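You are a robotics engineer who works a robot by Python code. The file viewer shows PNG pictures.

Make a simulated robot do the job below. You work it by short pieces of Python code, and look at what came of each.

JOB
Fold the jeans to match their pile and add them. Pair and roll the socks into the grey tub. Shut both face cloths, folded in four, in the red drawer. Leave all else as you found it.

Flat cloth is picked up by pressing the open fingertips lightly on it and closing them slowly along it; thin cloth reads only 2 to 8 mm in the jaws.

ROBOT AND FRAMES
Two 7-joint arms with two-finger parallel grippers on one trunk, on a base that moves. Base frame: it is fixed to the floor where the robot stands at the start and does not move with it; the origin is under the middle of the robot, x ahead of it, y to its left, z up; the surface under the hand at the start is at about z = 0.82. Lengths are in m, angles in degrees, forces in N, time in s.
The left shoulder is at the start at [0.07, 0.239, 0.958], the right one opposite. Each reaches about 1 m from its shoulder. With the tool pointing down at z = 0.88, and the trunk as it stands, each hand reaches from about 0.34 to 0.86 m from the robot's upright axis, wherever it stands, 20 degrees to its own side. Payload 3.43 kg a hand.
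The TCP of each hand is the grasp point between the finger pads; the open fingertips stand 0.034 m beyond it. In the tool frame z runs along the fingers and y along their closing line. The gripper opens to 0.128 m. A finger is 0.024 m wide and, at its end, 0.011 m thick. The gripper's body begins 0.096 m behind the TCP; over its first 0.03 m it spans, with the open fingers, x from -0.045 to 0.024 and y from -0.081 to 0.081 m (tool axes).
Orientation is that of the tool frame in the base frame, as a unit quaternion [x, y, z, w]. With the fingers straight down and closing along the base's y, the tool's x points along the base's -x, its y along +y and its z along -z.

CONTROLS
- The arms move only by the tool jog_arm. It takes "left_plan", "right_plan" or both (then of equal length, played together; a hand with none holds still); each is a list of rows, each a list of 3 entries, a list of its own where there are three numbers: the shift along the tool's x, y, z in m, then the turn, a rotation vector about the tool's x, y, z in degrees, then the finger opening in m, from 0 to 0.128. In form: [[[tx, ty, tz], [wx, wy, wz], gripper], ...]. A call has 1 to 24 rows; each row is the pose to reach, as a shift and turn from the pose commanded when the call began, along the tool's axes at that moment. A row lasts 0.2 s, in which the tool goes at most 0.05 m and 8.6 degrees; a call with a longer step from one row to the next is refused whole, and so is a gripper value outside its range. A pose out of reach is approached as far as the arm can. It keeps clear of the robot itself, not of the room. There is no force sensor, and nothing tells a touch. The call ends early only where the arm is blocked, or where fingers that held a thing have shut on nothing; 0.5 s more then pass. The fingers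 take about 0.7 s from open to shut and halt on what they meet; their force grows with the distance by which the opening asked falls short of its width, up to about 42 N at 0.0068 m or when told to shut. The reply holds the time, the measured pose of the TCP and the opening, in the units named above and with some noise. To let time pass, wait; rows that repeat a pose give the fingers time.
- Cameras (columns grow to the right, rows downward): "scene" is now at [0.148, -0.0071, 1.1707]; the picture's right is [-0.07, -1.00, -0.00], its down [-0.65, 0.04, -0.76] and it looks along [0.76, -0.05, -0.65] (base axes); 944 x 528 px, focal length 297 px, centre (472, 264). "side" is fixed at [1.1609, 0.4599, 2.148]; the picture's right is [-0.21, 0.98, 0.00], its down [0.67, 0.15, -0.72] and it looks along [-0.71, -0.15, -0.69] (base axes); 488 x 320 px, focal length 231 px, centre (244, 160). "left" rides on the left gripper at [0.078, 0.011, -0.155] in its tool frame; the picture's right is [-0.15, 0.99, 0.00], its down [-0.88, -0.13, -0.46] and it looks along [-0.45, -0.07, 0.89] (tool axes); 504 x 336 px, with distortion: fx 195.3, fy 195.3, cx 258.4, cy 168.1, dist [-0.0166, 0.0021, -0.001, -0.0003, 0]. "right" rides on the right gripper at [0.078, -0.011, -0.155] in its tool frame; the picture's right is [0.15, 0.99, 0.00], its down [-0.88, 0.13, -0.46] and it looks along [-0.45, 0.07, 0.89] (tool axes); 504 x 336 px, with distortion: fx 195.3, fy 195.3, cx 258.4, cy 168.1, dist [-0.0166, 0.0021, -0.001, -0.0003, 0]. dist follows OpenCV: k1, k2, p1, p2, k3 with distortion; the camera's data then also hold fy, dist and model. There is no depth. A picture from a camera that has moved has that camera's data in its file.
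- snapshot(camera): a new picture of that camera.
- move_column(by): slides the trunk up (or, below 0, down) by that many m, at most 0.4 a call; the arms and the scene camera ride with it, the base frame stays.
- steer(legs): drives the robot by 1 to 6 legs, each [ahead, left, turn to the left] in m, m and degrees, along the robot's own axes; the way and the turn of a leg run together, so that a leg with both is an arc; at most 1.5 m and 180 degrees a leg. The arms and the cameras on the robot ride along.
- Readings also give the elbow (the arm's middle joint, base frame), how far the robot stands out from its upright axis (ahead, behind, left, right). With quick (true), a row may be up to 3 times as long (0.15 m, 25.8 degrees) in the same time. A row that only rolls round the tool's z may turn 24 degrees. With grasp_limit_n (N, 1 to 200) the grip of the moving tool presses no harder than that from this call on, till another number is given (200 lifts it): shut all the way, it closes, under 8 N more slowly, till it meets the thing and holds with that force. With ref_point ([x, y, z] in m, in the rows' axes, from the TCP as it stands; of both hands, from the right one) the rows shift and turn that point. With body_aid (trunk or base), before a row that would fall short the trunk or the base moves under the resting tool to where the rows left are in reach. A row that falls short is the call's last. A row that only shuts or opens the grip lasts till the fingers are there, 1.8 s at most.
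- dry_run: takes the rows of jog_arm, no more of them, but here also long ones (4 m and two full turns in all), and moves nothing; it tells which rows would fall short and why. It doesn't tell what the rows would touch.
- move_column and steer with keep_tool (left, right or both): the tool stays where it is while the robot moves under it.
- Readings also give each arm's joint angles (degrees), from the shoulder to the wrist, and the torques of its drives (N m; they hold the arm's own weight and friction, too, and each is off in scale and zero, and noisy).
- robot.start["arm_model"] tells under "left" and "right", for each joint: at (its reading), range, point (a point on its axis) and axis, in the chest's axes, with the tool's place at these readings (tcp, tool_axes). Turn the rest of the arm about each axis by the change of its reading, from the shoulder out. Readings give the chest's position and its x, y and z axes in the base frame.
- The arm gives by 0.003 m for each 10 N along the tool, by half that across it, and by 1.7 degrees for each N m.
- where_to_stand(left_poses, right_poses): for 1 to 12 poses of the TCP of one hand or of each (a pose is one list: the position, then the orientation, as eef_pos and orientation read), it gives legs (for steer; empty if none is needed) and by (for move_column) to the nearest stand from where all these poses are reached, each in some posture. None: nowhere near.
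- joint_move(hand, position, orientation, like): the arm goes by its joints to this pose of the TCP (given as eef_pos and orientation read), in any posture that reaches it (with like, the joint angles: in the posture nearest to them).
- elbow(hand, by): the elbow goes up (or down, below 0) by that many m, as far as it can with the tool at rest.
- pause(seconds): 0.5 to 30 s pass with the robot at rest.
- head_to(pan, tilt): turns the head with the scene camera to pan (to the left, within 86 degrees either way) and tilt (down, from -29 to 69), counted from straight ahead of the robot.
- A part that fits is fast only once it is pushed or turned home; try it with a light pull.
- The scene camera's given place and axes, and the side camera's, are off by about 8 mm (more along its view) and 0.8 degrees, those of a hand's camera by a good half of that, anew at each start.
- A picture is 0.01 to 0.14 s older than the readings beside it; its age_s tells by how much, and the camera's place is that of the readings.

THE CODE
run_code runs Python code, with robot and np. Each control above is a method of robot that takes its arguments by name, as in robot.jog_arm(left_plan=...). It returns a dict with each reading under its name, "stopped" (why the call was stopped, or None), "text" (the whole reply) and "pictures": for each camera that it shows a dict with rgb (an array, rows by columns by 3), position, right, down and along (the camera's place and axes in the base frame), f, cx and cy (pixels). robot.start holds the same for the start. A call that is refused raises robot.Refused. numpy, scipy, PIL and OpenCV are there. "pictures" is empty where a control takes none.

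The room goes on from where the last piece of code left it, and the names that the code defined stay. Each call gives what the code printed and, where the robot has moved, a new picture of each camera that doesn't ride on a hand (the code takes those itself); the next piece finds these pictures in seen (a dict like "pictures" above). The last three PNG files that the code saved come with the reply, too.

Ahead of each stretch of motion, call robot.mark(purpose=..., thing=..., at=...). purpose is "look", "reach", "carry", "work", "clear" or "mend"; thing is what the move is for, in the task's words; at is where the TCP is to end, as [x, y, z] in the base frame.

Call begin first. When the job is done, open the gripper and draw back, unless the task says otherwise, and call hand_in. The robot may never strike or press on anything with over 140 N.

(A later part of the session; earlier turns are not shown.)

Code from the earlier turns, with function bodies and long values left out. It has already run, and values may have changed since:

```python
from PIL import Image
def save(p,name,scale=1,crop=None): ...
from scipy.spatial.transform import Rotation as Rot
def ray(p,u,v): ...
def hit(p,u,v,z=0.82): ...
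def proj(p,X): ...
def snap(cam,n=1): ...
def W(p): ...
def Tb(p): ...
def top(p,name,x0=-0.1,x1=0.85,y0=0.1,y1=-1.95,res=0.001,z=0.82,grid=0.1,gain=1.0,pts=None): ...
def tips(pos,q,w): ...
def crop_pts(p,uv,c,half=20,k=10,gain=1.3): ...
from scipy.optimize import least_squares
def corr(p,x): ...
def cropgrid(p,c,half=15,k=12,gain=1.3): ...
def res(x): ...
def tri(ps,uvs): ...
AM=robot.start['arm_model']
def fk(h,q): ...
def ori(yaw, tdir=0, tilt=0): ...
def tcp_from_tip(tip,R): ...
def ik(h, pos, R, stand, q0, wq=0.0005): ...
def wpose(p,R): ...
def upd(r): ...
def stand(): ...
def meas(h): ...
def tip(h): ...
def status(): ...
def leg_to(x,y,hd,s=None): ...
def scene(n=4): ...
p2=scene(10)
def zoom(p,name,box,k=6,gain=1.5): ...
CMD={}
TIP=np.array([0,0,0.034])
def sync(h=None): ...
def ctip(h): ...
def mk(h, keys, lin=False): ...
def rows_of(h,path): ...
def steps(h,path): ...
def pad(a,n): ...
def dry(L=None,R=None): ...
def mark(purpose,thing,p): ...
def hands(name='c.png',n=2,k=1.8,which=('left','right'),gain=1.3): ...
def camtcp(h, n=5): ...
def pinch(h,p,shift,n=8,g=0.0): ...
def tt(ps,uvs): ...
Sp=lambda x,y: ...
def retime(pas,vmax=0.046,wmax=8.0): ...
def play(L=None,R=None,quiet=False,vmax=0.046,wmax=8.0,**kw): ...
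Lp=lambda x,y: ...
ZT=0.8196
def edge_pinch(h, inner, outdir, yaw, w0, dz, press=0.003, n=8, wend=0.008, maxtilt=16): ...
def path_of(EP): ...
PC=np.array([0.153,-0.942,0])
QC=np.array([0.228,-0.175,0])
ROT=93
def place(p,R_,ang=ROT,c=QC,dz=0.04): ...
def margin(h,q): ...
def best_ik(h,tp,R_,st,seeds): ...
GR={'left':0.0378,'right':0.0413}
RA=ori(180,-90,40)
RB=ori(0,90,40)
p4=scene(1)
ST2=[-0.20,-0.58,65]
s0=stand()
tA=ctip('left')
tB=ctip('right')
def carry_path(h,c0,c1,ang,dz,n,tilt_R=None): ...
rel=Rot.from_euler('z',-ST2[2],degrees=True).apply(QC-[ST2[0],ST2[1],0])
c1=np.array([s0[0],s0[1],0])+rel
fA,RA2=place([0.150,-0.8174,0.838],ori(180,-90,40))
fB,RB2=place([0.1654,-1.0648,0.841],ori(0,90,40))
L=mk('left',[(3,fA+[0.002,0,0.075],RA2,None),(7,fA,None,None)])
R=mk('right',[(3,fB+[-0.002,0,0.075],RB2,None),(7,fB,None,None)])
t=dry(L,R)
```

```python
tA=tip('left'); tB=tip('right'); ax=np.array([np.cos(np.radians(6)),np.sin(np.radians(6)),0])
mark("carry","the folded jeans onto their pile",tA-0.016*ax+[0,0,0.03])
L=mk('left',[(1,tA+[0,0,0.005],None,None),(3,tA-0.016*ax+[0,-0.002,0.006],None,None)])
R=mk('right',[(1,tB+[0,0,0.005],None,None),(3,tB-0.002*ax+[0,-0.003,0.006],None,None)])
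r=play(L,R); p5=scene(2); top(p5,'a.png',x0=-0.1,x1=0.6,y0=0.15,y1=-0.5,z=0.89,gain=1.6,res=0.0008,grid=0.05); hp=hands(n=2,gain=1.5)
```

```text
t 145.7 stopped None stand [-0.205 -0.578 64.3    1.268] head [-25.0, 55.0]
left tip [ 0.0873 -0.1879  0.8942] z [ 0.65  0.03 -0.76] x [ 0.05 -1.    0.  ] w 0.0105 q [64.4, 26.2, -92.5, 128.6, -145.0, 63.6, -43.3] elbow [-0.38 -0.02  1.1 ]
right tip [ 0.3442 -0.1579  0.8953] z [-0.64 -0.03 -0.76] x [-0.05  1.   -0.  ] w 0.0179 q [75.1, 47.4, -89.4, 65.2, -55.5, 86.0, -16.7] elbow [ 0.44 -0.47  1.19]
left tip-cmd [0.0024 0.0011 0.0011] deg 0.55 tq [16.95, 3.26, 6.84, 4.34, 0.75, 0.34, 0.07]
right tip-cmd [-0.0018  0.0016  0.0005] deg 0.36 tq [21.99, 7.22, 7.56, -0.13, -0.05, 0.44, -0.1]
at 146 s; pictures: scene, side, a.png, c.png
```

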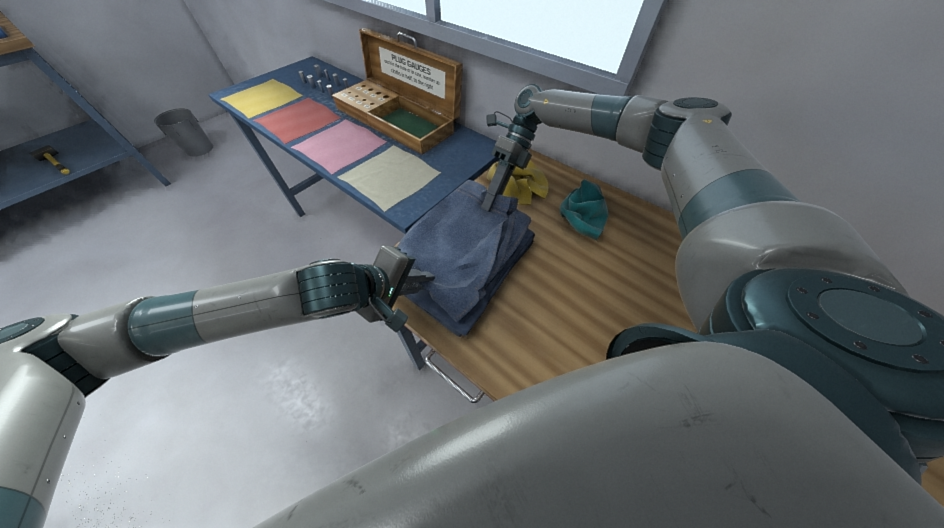

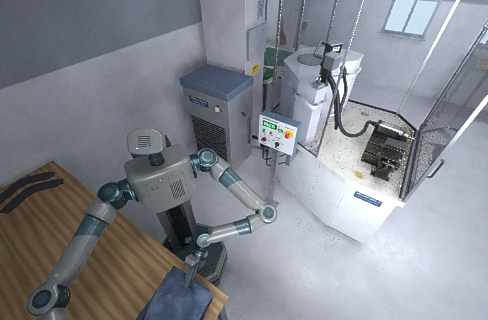

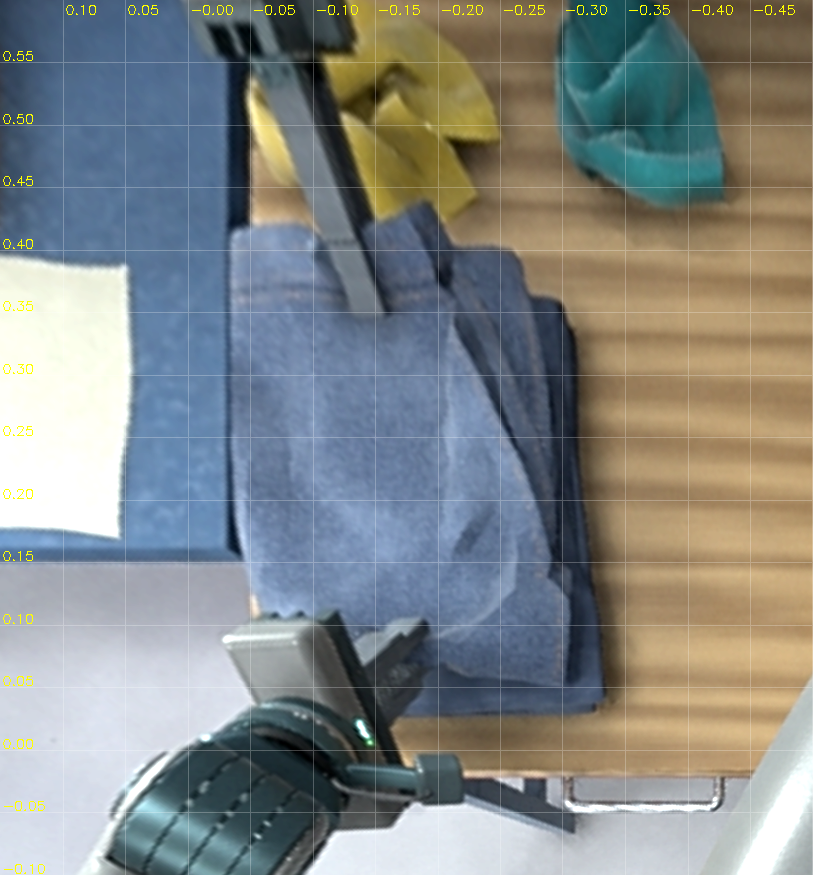

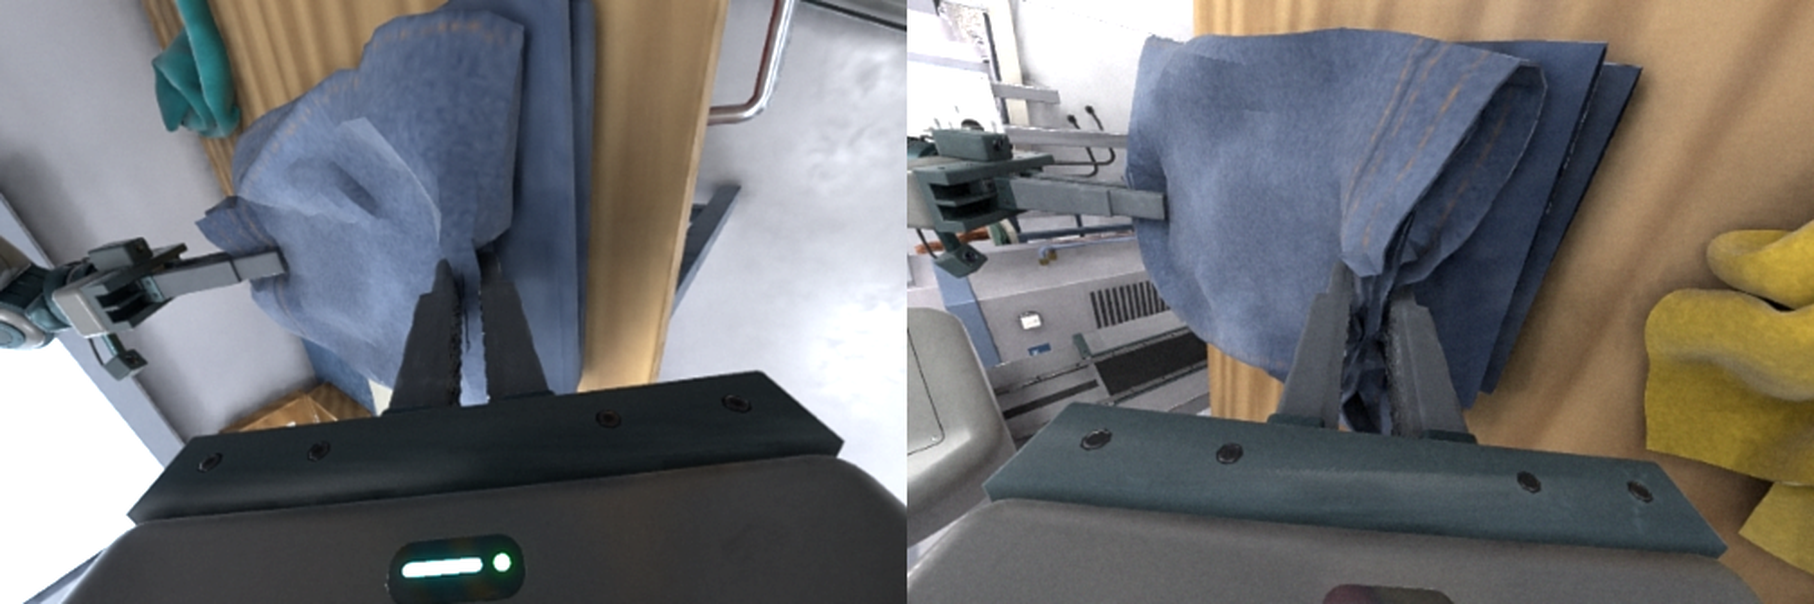

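```python
tA=tip('left'); tB=tip('right')
L=mk('left',[(2,tA+[0,0,0.004],None,0.032),(5,tA-0.065*ax+[0,0,0.002],ori(-87,3,30),None),(4,tA-0.06*ax+[0,0,0.11],ori(-87,3,10),0.05)])
R=mk('right',[(2,tB+[0,0,0.005],None,0.038),(5,tB+0.08*ax+[0,0,0.002],ori(93,183,28),None),(4,tB+0.085*ax+[0,-0.03,0.11],ori(93,183,8),0.05)])
t=dry(L,R)
if 'every row' in t:
    mark("clear","the folded jeans on the pile",L[-1][0])
    r=play(L,R); p5=scene(5); top(p5,'a.png',x0=-0.1,x1=0.6,y0=0.15,y1=-0.5,z=0.89,gain=1.6,res=0.0008,grid=0.05); hp=hands(n=2,gain=1.5); zoom(p5,'b.png',(360,130,640,360),5,1.8)
```

```text
left max step [0.04 5.  ] rows 11
right max step [0.041 5.   ] rows 11
every row is in reach
t 149.3 stopped None stand [-0.205 -0.578 64.3    1.269] head [-25.0, 55.0]
left tip [ 0.0264 -0.1937  1.0047] z [ 0.17  0.01 -0.98] x [ 0.05 -1.    0.  ] w 0.0495 q [87.3, 17.0, -86.5, 125.0, -98.1, 86.8, -43.2] elbow [-0.29  0.01  1.25]
right tip [ 0.4267 -0.179   1.0064] z [-0.14 -0.   -0.99] x [-0.05  1.    0.  ] w 0.0499 q [95.0, 55.2, -96.5, 86.9, -79.1, 87.1, 2.6] elbow [ 0.46 -0.52  1.29]
left tip-cmd [-0.0012  0.0005  0.0006] deg 0.11 tq [21.71, 0.97, 10.5, -0.5, -0.27, -0.21, 0.06]
right tip-cmd [-0.0021  0.0001  0.0011] deg 0.37 tq [20.93, -2.61, 8.99, -0.33, 0.03, 0.05, 0.0]
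at 149 s; pictures: scene, side, a.png, c.png, b.png
```

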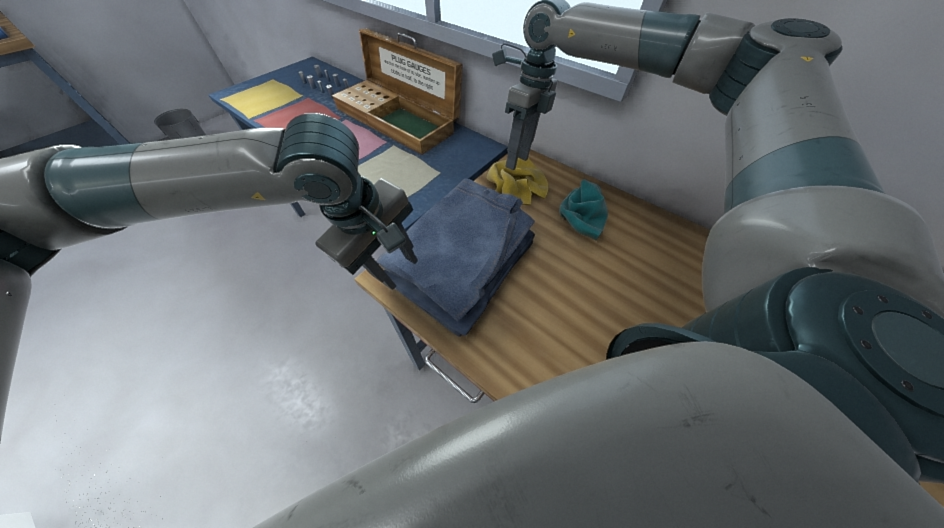

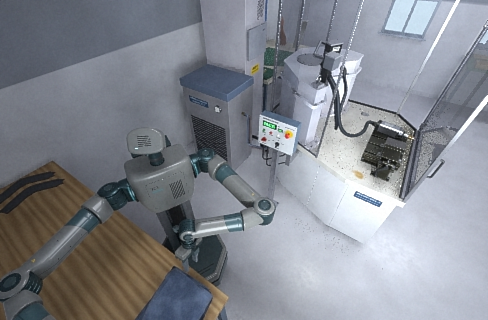

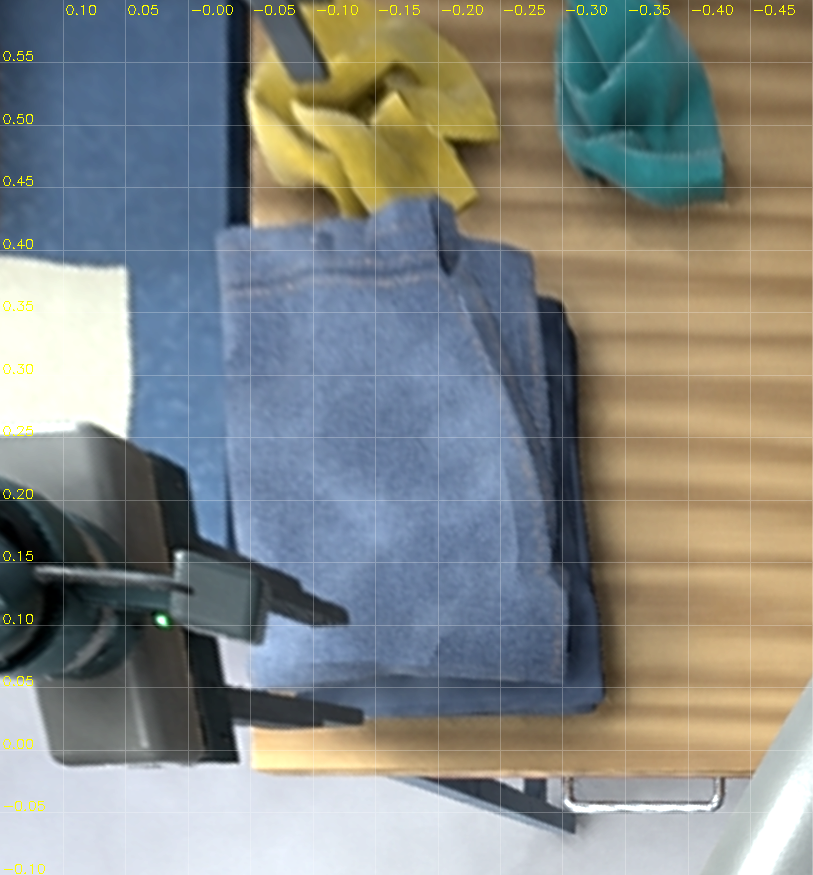

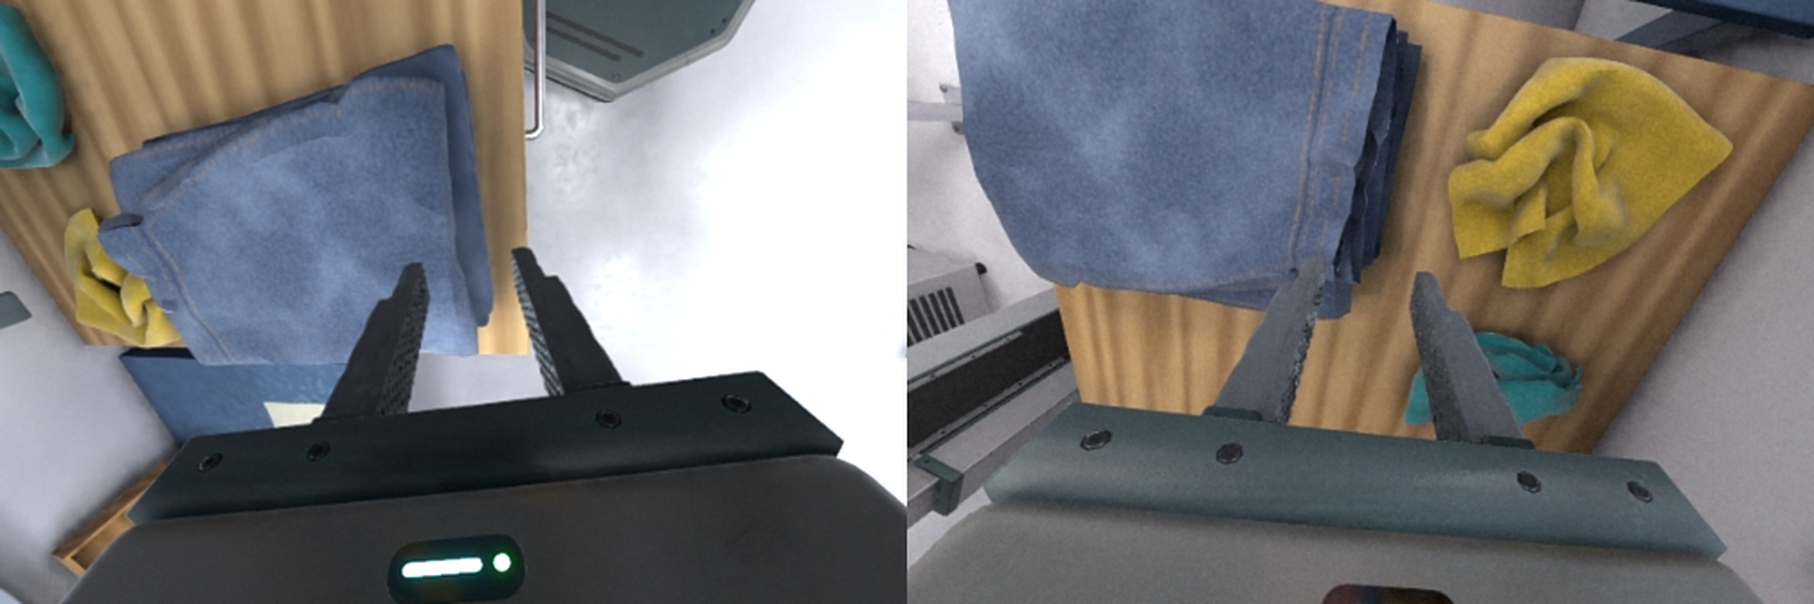

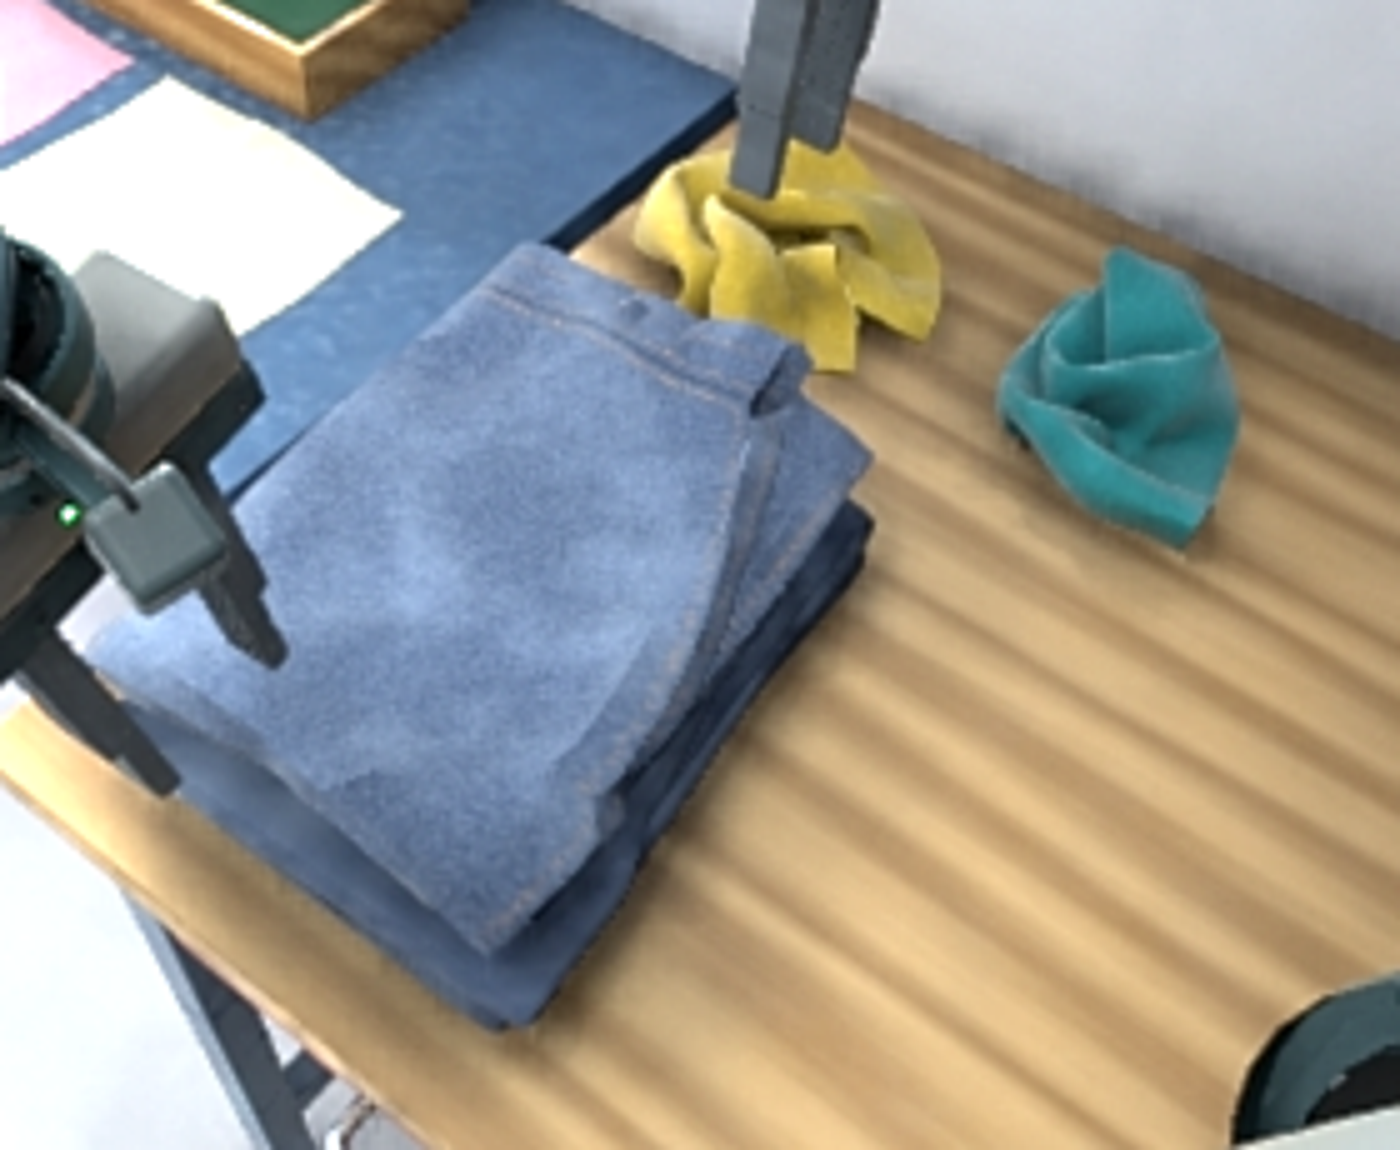

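```python
Y_sc=scene(12); Y_r=snap('right',14); Y_l=snap('left',10)
zoom(Y_r,'a.png',(285,15,475,175),7,1.7)
a=top(Y_sc,None,x0=-0.02,x1=0.48,y0=0.05,y1=-0.40,z=0.905,gain=1.6,res=0.0008,grid=0.05)
b=top(Y_l,None,x0=-0.02,x1=0.48,y0=0.05,y1=-0.40,z=0.905,gain=1.5,res=0.0008,grid=0.05)
c=top(Y_r,None,x0=-0.02,x1=0.48,y0=0.05,y1=-0.40,z=0.905,gain=1.6,res=0.0008,grid=0.05)
Image.fromarray(np.hstack([a,b,c])).save('b.png')
top(p2,'c.png',x0=-0.02,x1=0.8,y0=-1.40,y1=-1.90,z=0.823,gain=2.0,res=0.0007,grid=0.05)
```

```text
at 149 s; pictures: a.png, b.png, c.png
```

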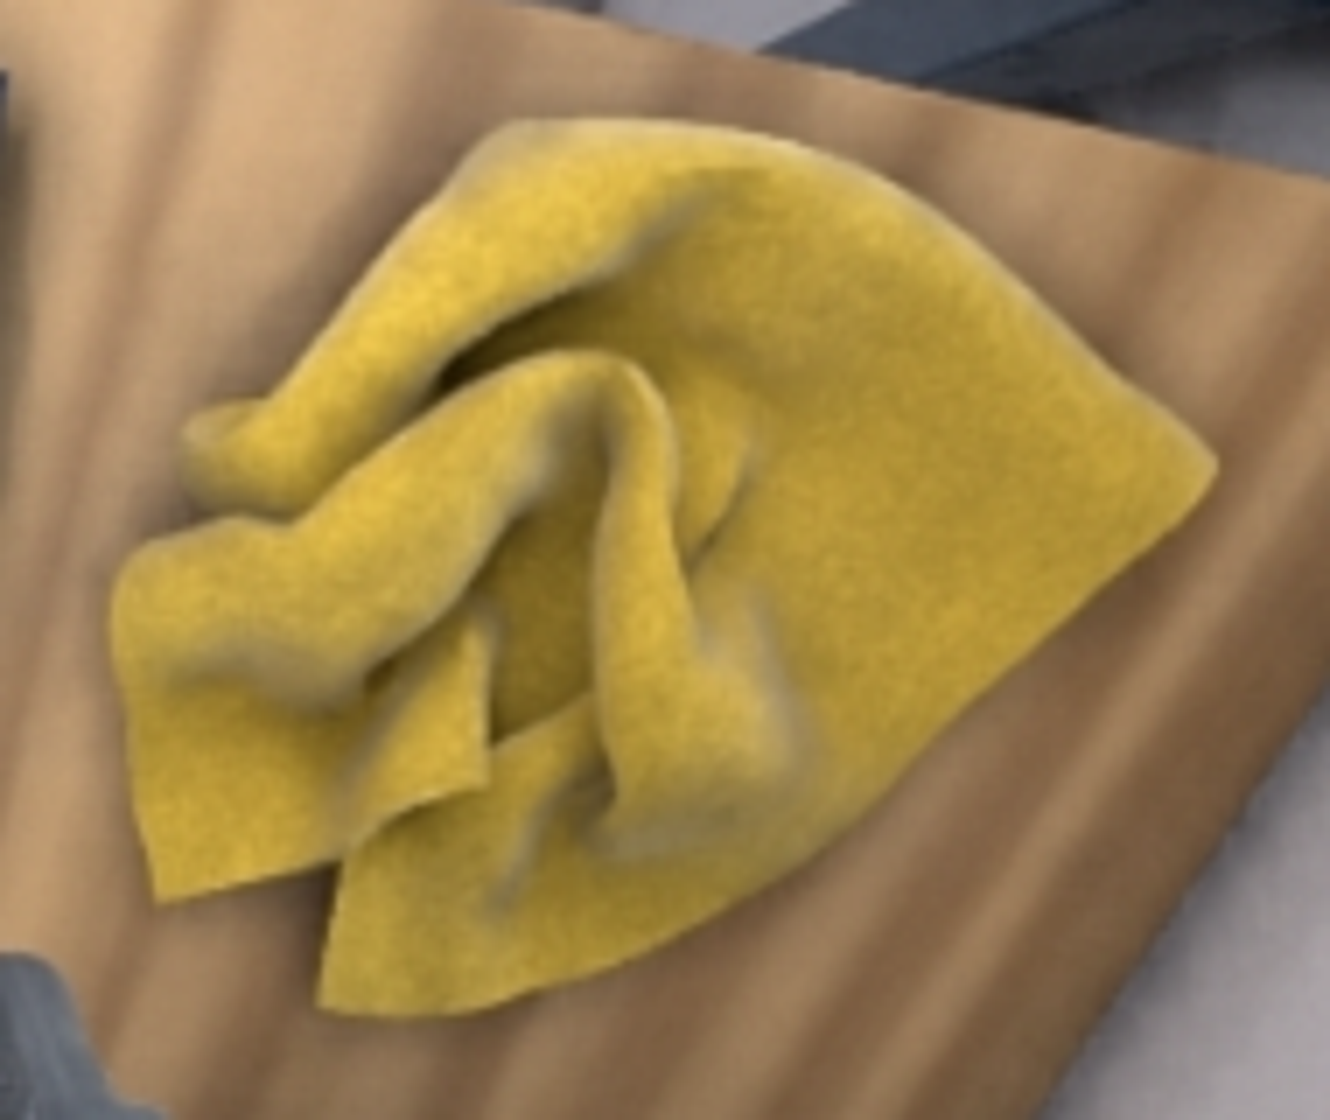

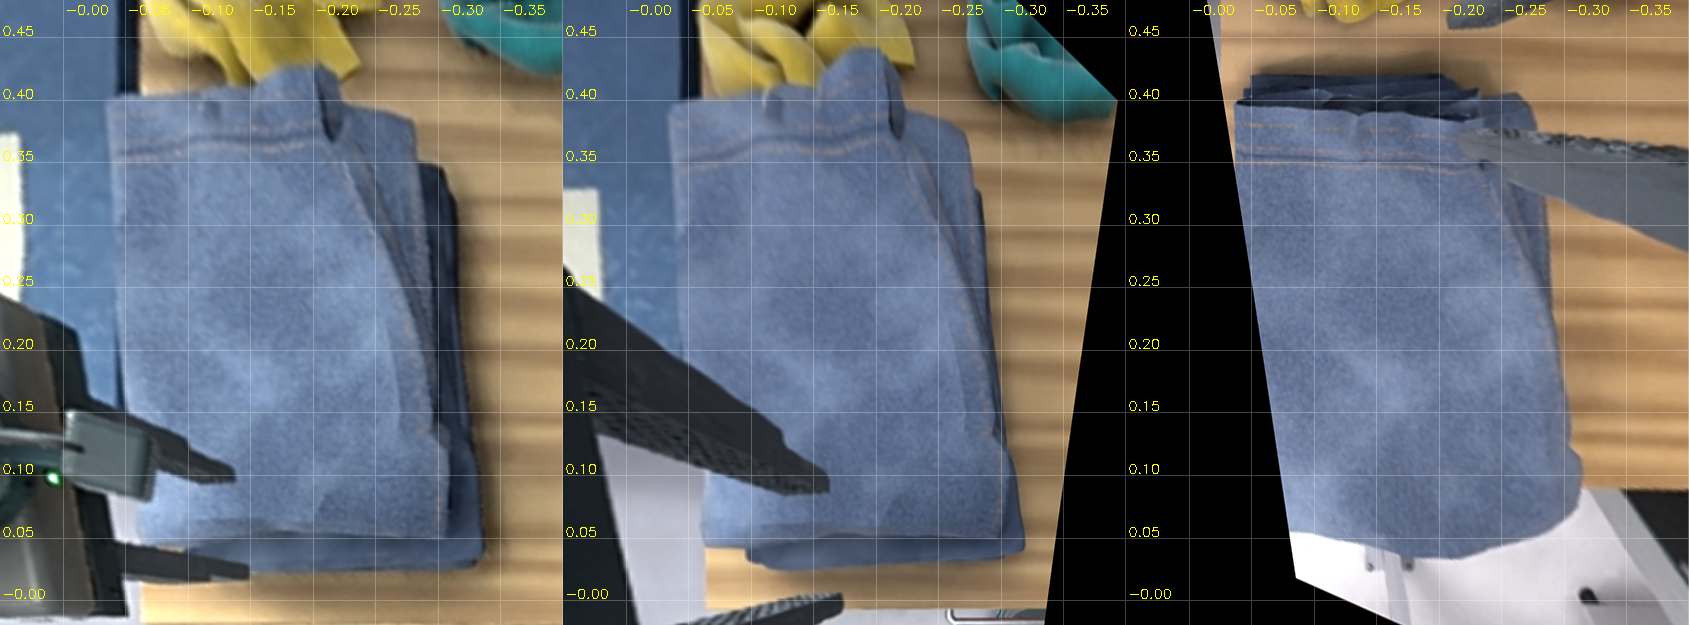

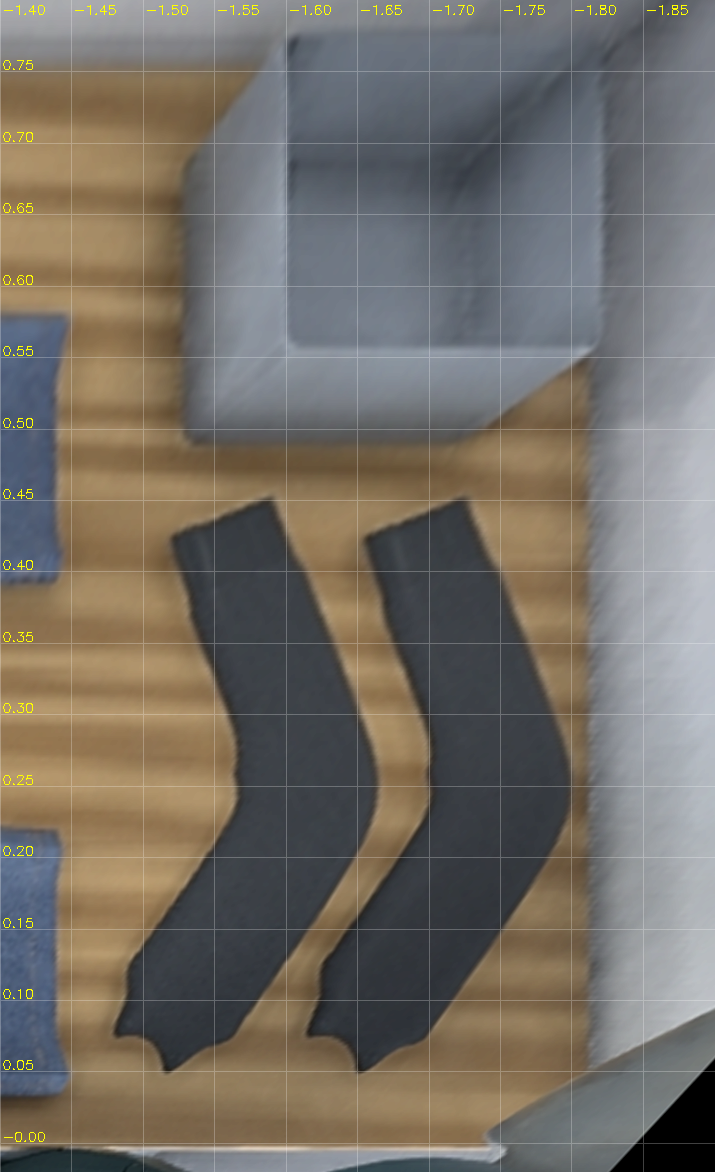

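```python
def dirv(az,pitch): a=np.radians(az);p=np.radians(pitch); return np.array([np.cos(a)*np.cos(p),np.sin(a)*np.cos(p),np.sin(p)])
def mandrel_q(az,pitch,tipz,tipy):
    d=dirv(az,pitch)
    def f(x):
        p,R_,_=fk('left',list(x)+[0,0,0]); z=R_.apply([0,0,1]); t=p+0.034*z
        return np.concatenate([z-d,[(t[2]-tipz)*3,(t[1]-tipy)*3]])
    lo,hi=np.array(AM['left']['range']).T
    s=least_squares(f,[60,35,-80,100],bounds=(lo[:4]+3,hi[:4]-3)); return s.x,s.cost
for az in(-60,-70,-80):
    q4,cst=mandrel_q(az,-12,-0.33,-0.10); p,R_,pts=fk('left',list(q4)+[0,0,0]); print(az,q4.round(1),cst,'tip',p+R_.apply(TIP),'elbow',pts[3])
    for q5,q7 in((-160,-168),(160,168),(-160,168),(0,0),(0,30),(30,0)):
        p,R_,_=fk('left',list(q4)+[q5,0,q7]); print('   ',q5,q7,'tip',(p+R_.apply(TIP)).round(3),'x',R_.apply([1,0,0]).round(2),'y',R_.apply([0,1,0]).round(2))
```

```text
-60 [ 61.   25.7 -87.   83.7] 3.262791973103894e-24 tip [ 0.7383 -0.1    -0.33  ] elbow [ 0.4175  0.3966 -0.1904]
    -160 -168 tip [ 0.738 -0.1   -0.33 ] x [ 0.38  0.42 -0.82] y [0.78 0.32 0.53]
    160 168 tip [ 0.738 -0.1   -0.33 ] x [0.87 0.47 0.12] y [-0.   -0.24  0.97]
    -160 168 tip [ 0.738 -0.1   -0.33 ] x [ 0.67  0.52 -0.53] y [0.56 0.12 0.82]
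    0 0 tip [ 0.738 -0.1   -0.33 ] x [ 0.74  0.53 -0.41] y [0.46 0.05 0.89]
    0 30 tip [ 0.738 -0.1   -0.33 ] x [ 0.41  0.43 -0.8 ] y [0.77 0.31 0.56]
    30 0 tip [ 0.738 -0.1   -0.33 ] x [ 0.41  0.43 -0.8 ] y [0.77 0.31 0.56]
-70 [ 59.8  32.8 -90.8  99.6] 3.280742713621897e-23 tip [ 0.6216 -0.1    -0.33  ] elbow [ 0.3928  0.4447 -0.1888]
    -160 -168 tip [ 0.622 -0.1   -0.33 ] x [ 0.41  0.34 -0.85] y [0.85 0.2  0.49]
    160 168 tip [ 0.622 -0.1   -0.33 ] x [0.94 0.33 0.07] y [ 0.01 -0.22  0.98]
    -160 168 tip [ 0.622 -0.1   -0.33 ] x [ 0.72  0.39 -0.58] y [0.61 0.04 0.79]
    0 0 tip [ 0.622 -0.1   -0.33 ] x [ 0.8   0.39 -0.46] y [ 0.51 -0.01  0.86]
    0 30 tip [ 0.622 -0.1   -0.33 ] x [ 0.44  0.35 -0.83] y [0.84 0.19 0.52]
    30 0 tip [ 0.622 -0.1   -0.33 ] x [ 0.44  0.35 -0.83] y [0.84 0.19 0.52]
-80 [ 58.9  37.6 -95.7 112.8] 3.4769626766959025e-18 tip [ 0.5018 -0.1    -0.33  ] elbow [ 0.3724  0.476  -0.1866]
    -160 -168 tip [ 0.502 -0.1   -0.33 ] x [ 0.39  0.26 -0.88] y [0.91 0.07 0.42]
    160 168 tip [ 0.502 -0.1   -0.33 ] x [ 0.98  0.18 -0.01] y [ 0.05 -0.2   0.98]
    -160 168 tip [ 0.502 -0.1   -0.33 ] x [ 0.72  0.27 -0.64] y [ 0.67 -0.04  0.74]
    0 0 tip [ 0.502 -0.1   -0.33 ] x [ 0.81  0.26 -0.53] y [ 0.56 -0.08  0.82]
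    0 30 tip [ 0.502 -0.1   -0.33 ] x [ 0.42  0.26 -0.87] y [0.89 0.06 0.45]
    30 0 tip [ 0.502 -0.1   -0.33 ] x [ 0.42  0.26 -0.87] y [0.89 0.06 0.45]
at 149 s; pictures: none, as the robot has not moved
```

```python
mark("reach","the socks",[0.45,-1.45,1.12])
r=upd(robot.steer(legs=[leg_to(-0.18,-1.05,0)])); status()
r=upd(robot.move_column(by=0.07))
r=upd(robot.head_to(pan=-12,tilt=52)); sync(); status()
p6=scene(6); top(p6,'a.png',x0=-0.02,x1=0.8,y0=-1.30,y1=-1.90,z=0.823,gain=2.0,res=0.0008,grid=0.05); hp=hands(n=3,gain=1.5)
```

```text
t 153.0 stopped None stand [-0.185 -1.048 -1.3    1.269] head [-25.0, 55.0]
left tip [ 0.2555 -1.0992  1.0045] z [ 0.08 -0.15 -0.98] x [-0.89 -0.46 -0.  ] w 0.0495 q [87.3, 16.9, -86.5, 124.9, -98.1, 86.8, -43.2] elbow [ 0.31 -0.73  1.25]
right tip [ 0.4345 -1.4567  1.0065] z [-0.06  0.13 -0.99] x [0.89 0.46 0.  ] w 0.0499 q [95.1, 55.2, -96.6, 86.9, -79.1, 87.2, 2.6] elbow [ 0.14 -1.63  1.29]
t 155.7 stopped None stand [-0.185 -1.048 -1.3    1.338] head [-12.0, 52.1]
left tip [ 0.2557 -1.0983  1.0744] z [ 0.08 -0.15 -0.98] x [-0.89 -0.46  0.  ] w 0.0495 q [87.4, 16.9, -86.5, 125.0, -98.0, 86.7, -43.1] elbow [ 0.31 -0.73  1.32]
right tip [ 0.4353 -1.4555  1.0765] z [-0.07  0.12 -0.99] x [ 0.89  0.46 -0.  ] w 0.0499 q [95.1, 55.2, -96.5, 86.9, -79.1, 87.3, 2.6] elbow [ 0.14 -1.63  1.36]
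at 156 s; pictures: scene, side, a.png, c.png
```

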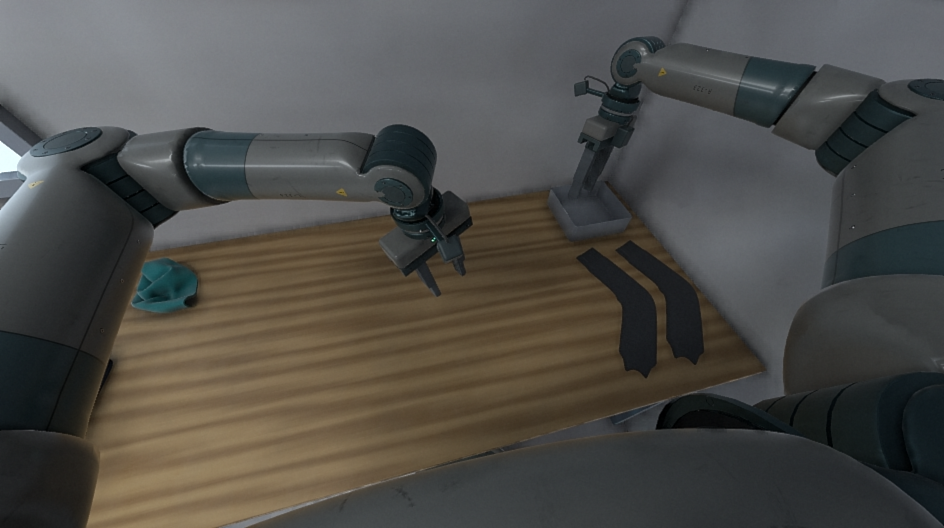

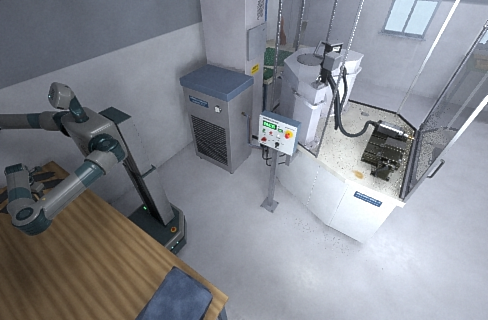

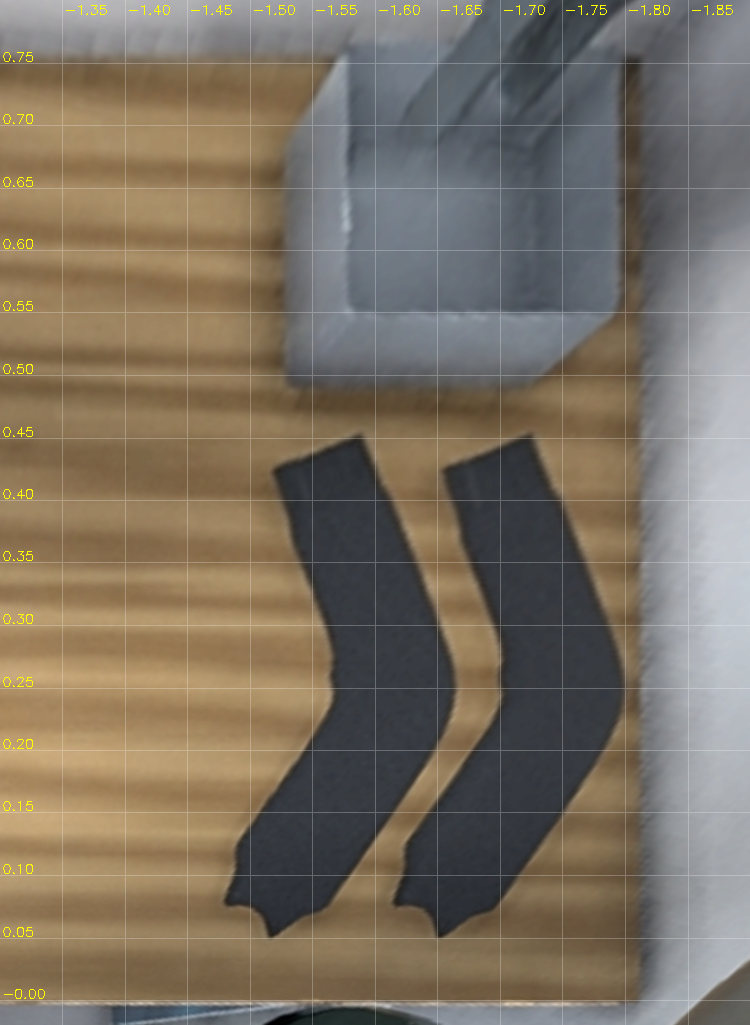

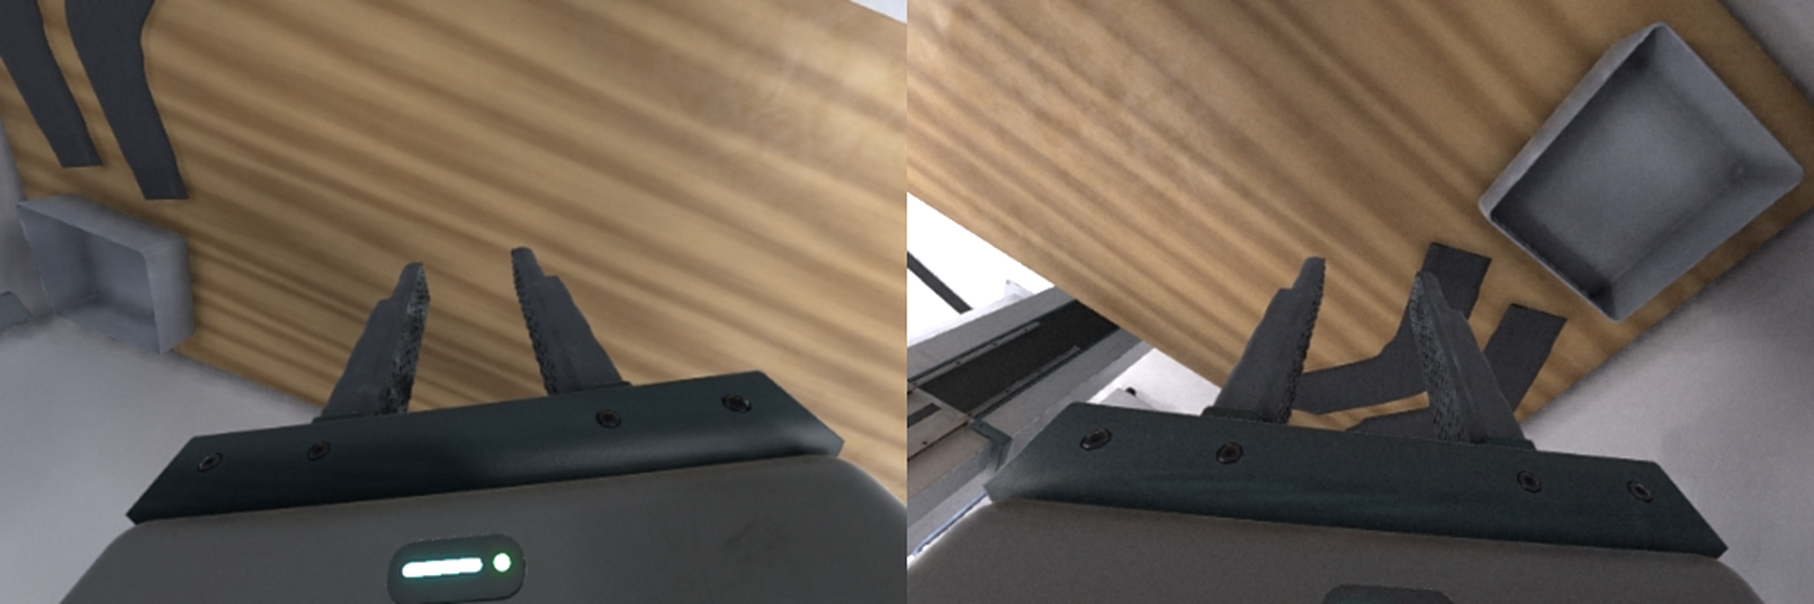

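```python
u21=dirv(21,0); in2=np.array([0.4385,-1.690,0])-0.038*u21; in1=np.array([0.438,-1.5545,0])-0.038*u21
E2=edge_pinch('right',in2[:2],21,111,0.047,0.002,press=0.002,n=7,wend=0.006,maxtilt=8)
R=mk('right',[(10,E2[0][0]+[-0.01,0.01,0.09],ori(108),0.047),(3,E2[0][0]+[0,0,0.02],E2[0][1],None),(3,E2[0][0],None,None)])
t=dry(None,R+path_of(E2[1:]))
if 'every row' in t:
    mark("reach","the outer sock's cuff",R[-1][0])
    r=play(None,R); hr=snap('right',3); zoom(hr,'a.png',(130,10,400,240),3,2.0)
```

```text
right max step [0.039 8.098] rows 23
every row is in reach
t 159.4 stopped None stand [-0.185 -1.048 -1.3    1.336] head [-12.0, 52.1]
left tip [ 0.2554 -1.0979  1.0747] z [ 0.08 -0.16 -0.98] x [-0.89 -0.46  0.  ] w 0.0495 q [87.6, 16.9, -86.3, 125.0, -97.7, 86.8, -43.1] elbow [ 0.31 -0.73  1.32]
right tip [ 0.4248 -1.6958  0.8207] z [-0.04 -0.02 -1.  ] x [-0.36  0.93 -0.  ] w 0.0472 q [70.1, 53.7, -98.0, 48.8, -84.0, 65.9, -117.5] elbow [ 0.13 -1.62  1.24]
right tip-cmd [-0.0002 -0.0005  0.0019] deg 0.24 tq [17.17, 7.42, 5.01, -1.06, 0.02, 0.12, -0.01]
at 159 s; pictures: scene, side, a.png
```

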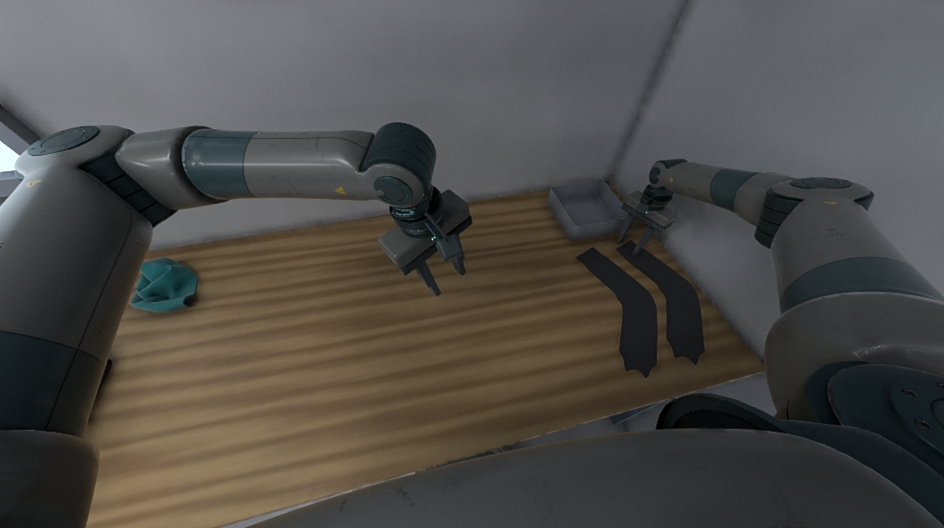

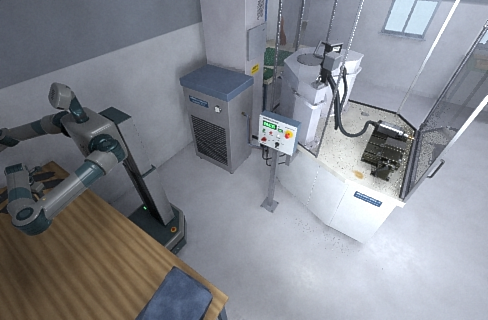

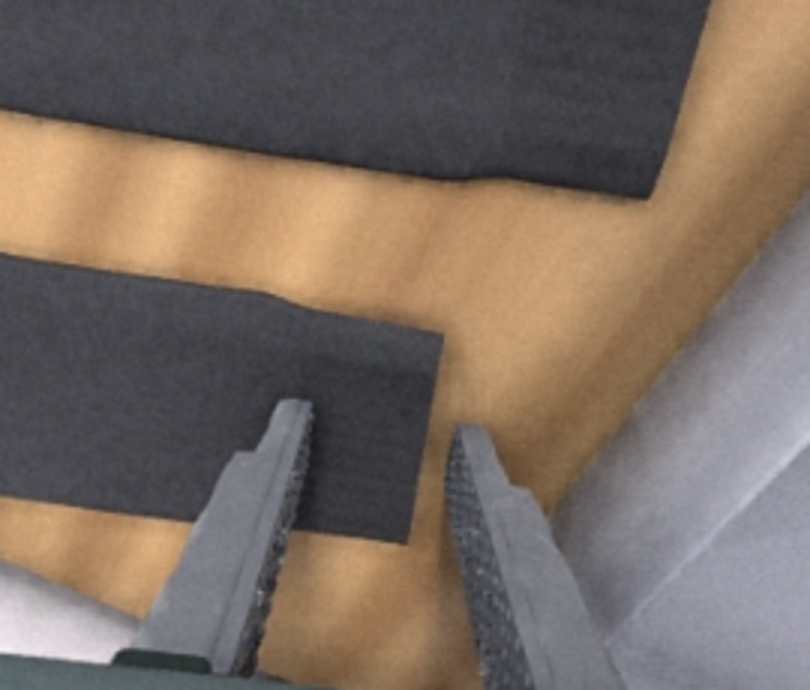

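```python
mark("work","pinch the outer sock's cuff",path_of(E2)[-1][0])
r=play(None,path_of(E2[1:]+[E2[-1]]))
hr=snap('right',2); zoom(hr,'a.png',(130,10,400,240),3,2.2)
```

```text
t 161.1 stopped None stand [-0.185 -1.048 -1.3    1.336] head [-12.0, 52.1]
left tip [ 0.2559 -1.0981  1.0744] z [ 0.08 -0.15 -0.98] x [-0.89 -0.46  0.  ] w 0.0495 q [87.6, 16.9, -86.3, 125.0, -97.7, 86.8, -43.2] elbow [ 0.31 -0.73  1.32]
right tip [ 0.4072 -1.7021  0.8214] z [-0.11 -0.04 -0.99] x [-0.36  0.93 -0.  ] w 0.0043 q [70.7, 53.3, -99.3, 48.3, -85.1, 69.4, -117.0] elbow [ 0.13 -1.62  1.24]
right tip-cmd [0.0014 0.0005 0.0022] deg 0.3 tq [17.71, 8.15, 4.6, -1.36, -0.23, 0.4, 0.02]
at 161 s; pictures: scene, side, a.png
```

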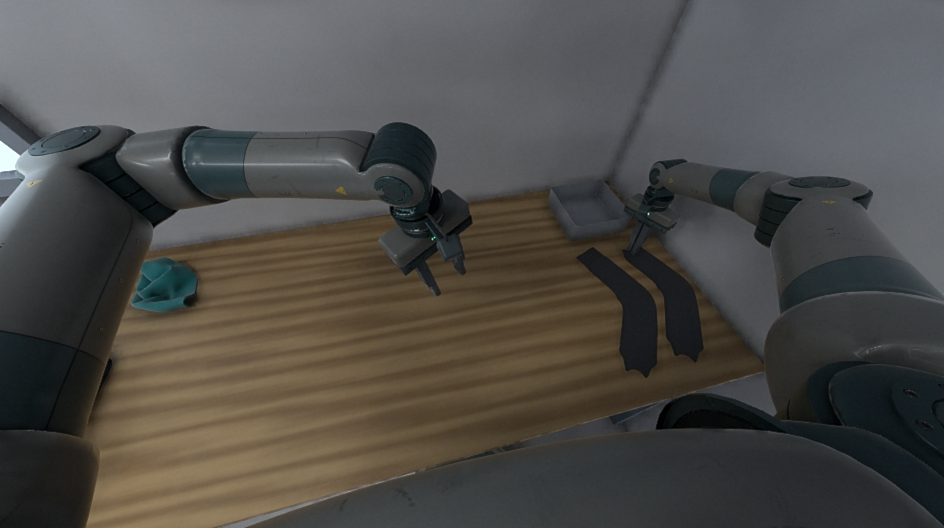

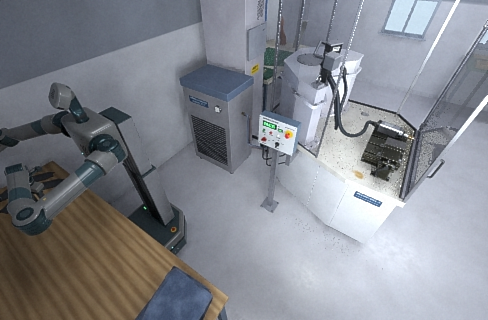

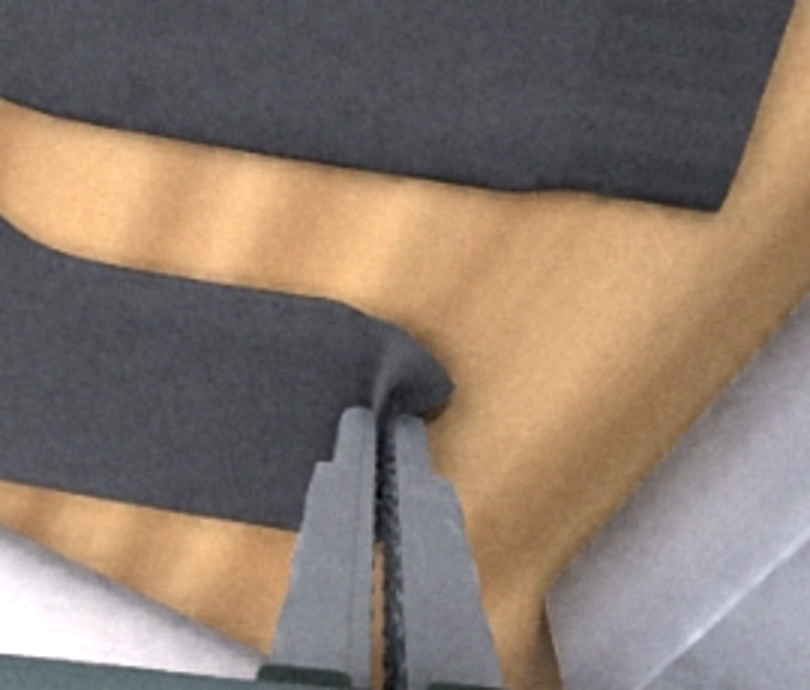

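```python
E1=edge_pinch('right',in1[:2],21,111,0.049,0.004,press=0.002,n=7,wend=0.006,maxtilt=12)
pin=np.array([in1[0],in1[1],ZT+0.003])+0.003*u21
R=mk('right',[(4,[0.36,-1.68,ZT+0.09],ori(111),None),(4,[0.345,-1.585,ZT+0.09],None,None),(4,pin+[0,0,0.012],None,None),(2,pin,None,None)])
mark("carry","the outer sock onto the inner one",R[-1][0])
r=play(None,R); hr=snap('right',2); zoom(hr,'a.png',(30,10,400,240),3,2.2); p6=scene(2); zoom(p6,'b.png',(540,180,760,400),4,2.2)
```

```text
t 164.2 stopped None stand [-0.185 -1.048 -1.3    1.338] head [-12.0, 52.1]
left tip [ 0.2554 -1.0981  1.0747] z [ 0.08 -0.16 -0.98] x [-0.89 -0.46  0.  ] w 0.0495 q [87.4, 16.9, -86.5, 125.0, -98.0, 86.7, -43.2] elbow [ 0.31 -0.73  1.32]
right tip [ 0.4052 -1.5671  0.8242] z [ 0. -0. -1.] x [-0.35  0.93 -0.  ] w 0.0043 q [72.4, 57.7, -101.3, 77.7, -94.4, 62.3, -90.0] elbow [ 0.11 -1.64  1.25]
right tip-cmd [-0.0001 -0.      0.0016] deg 0.27 tq [17.05, 6.03, 7.39, 0.49, -0.1, -0.27, 0.04]
at 164 s; pictures: scene, side, a.png, b.png
```

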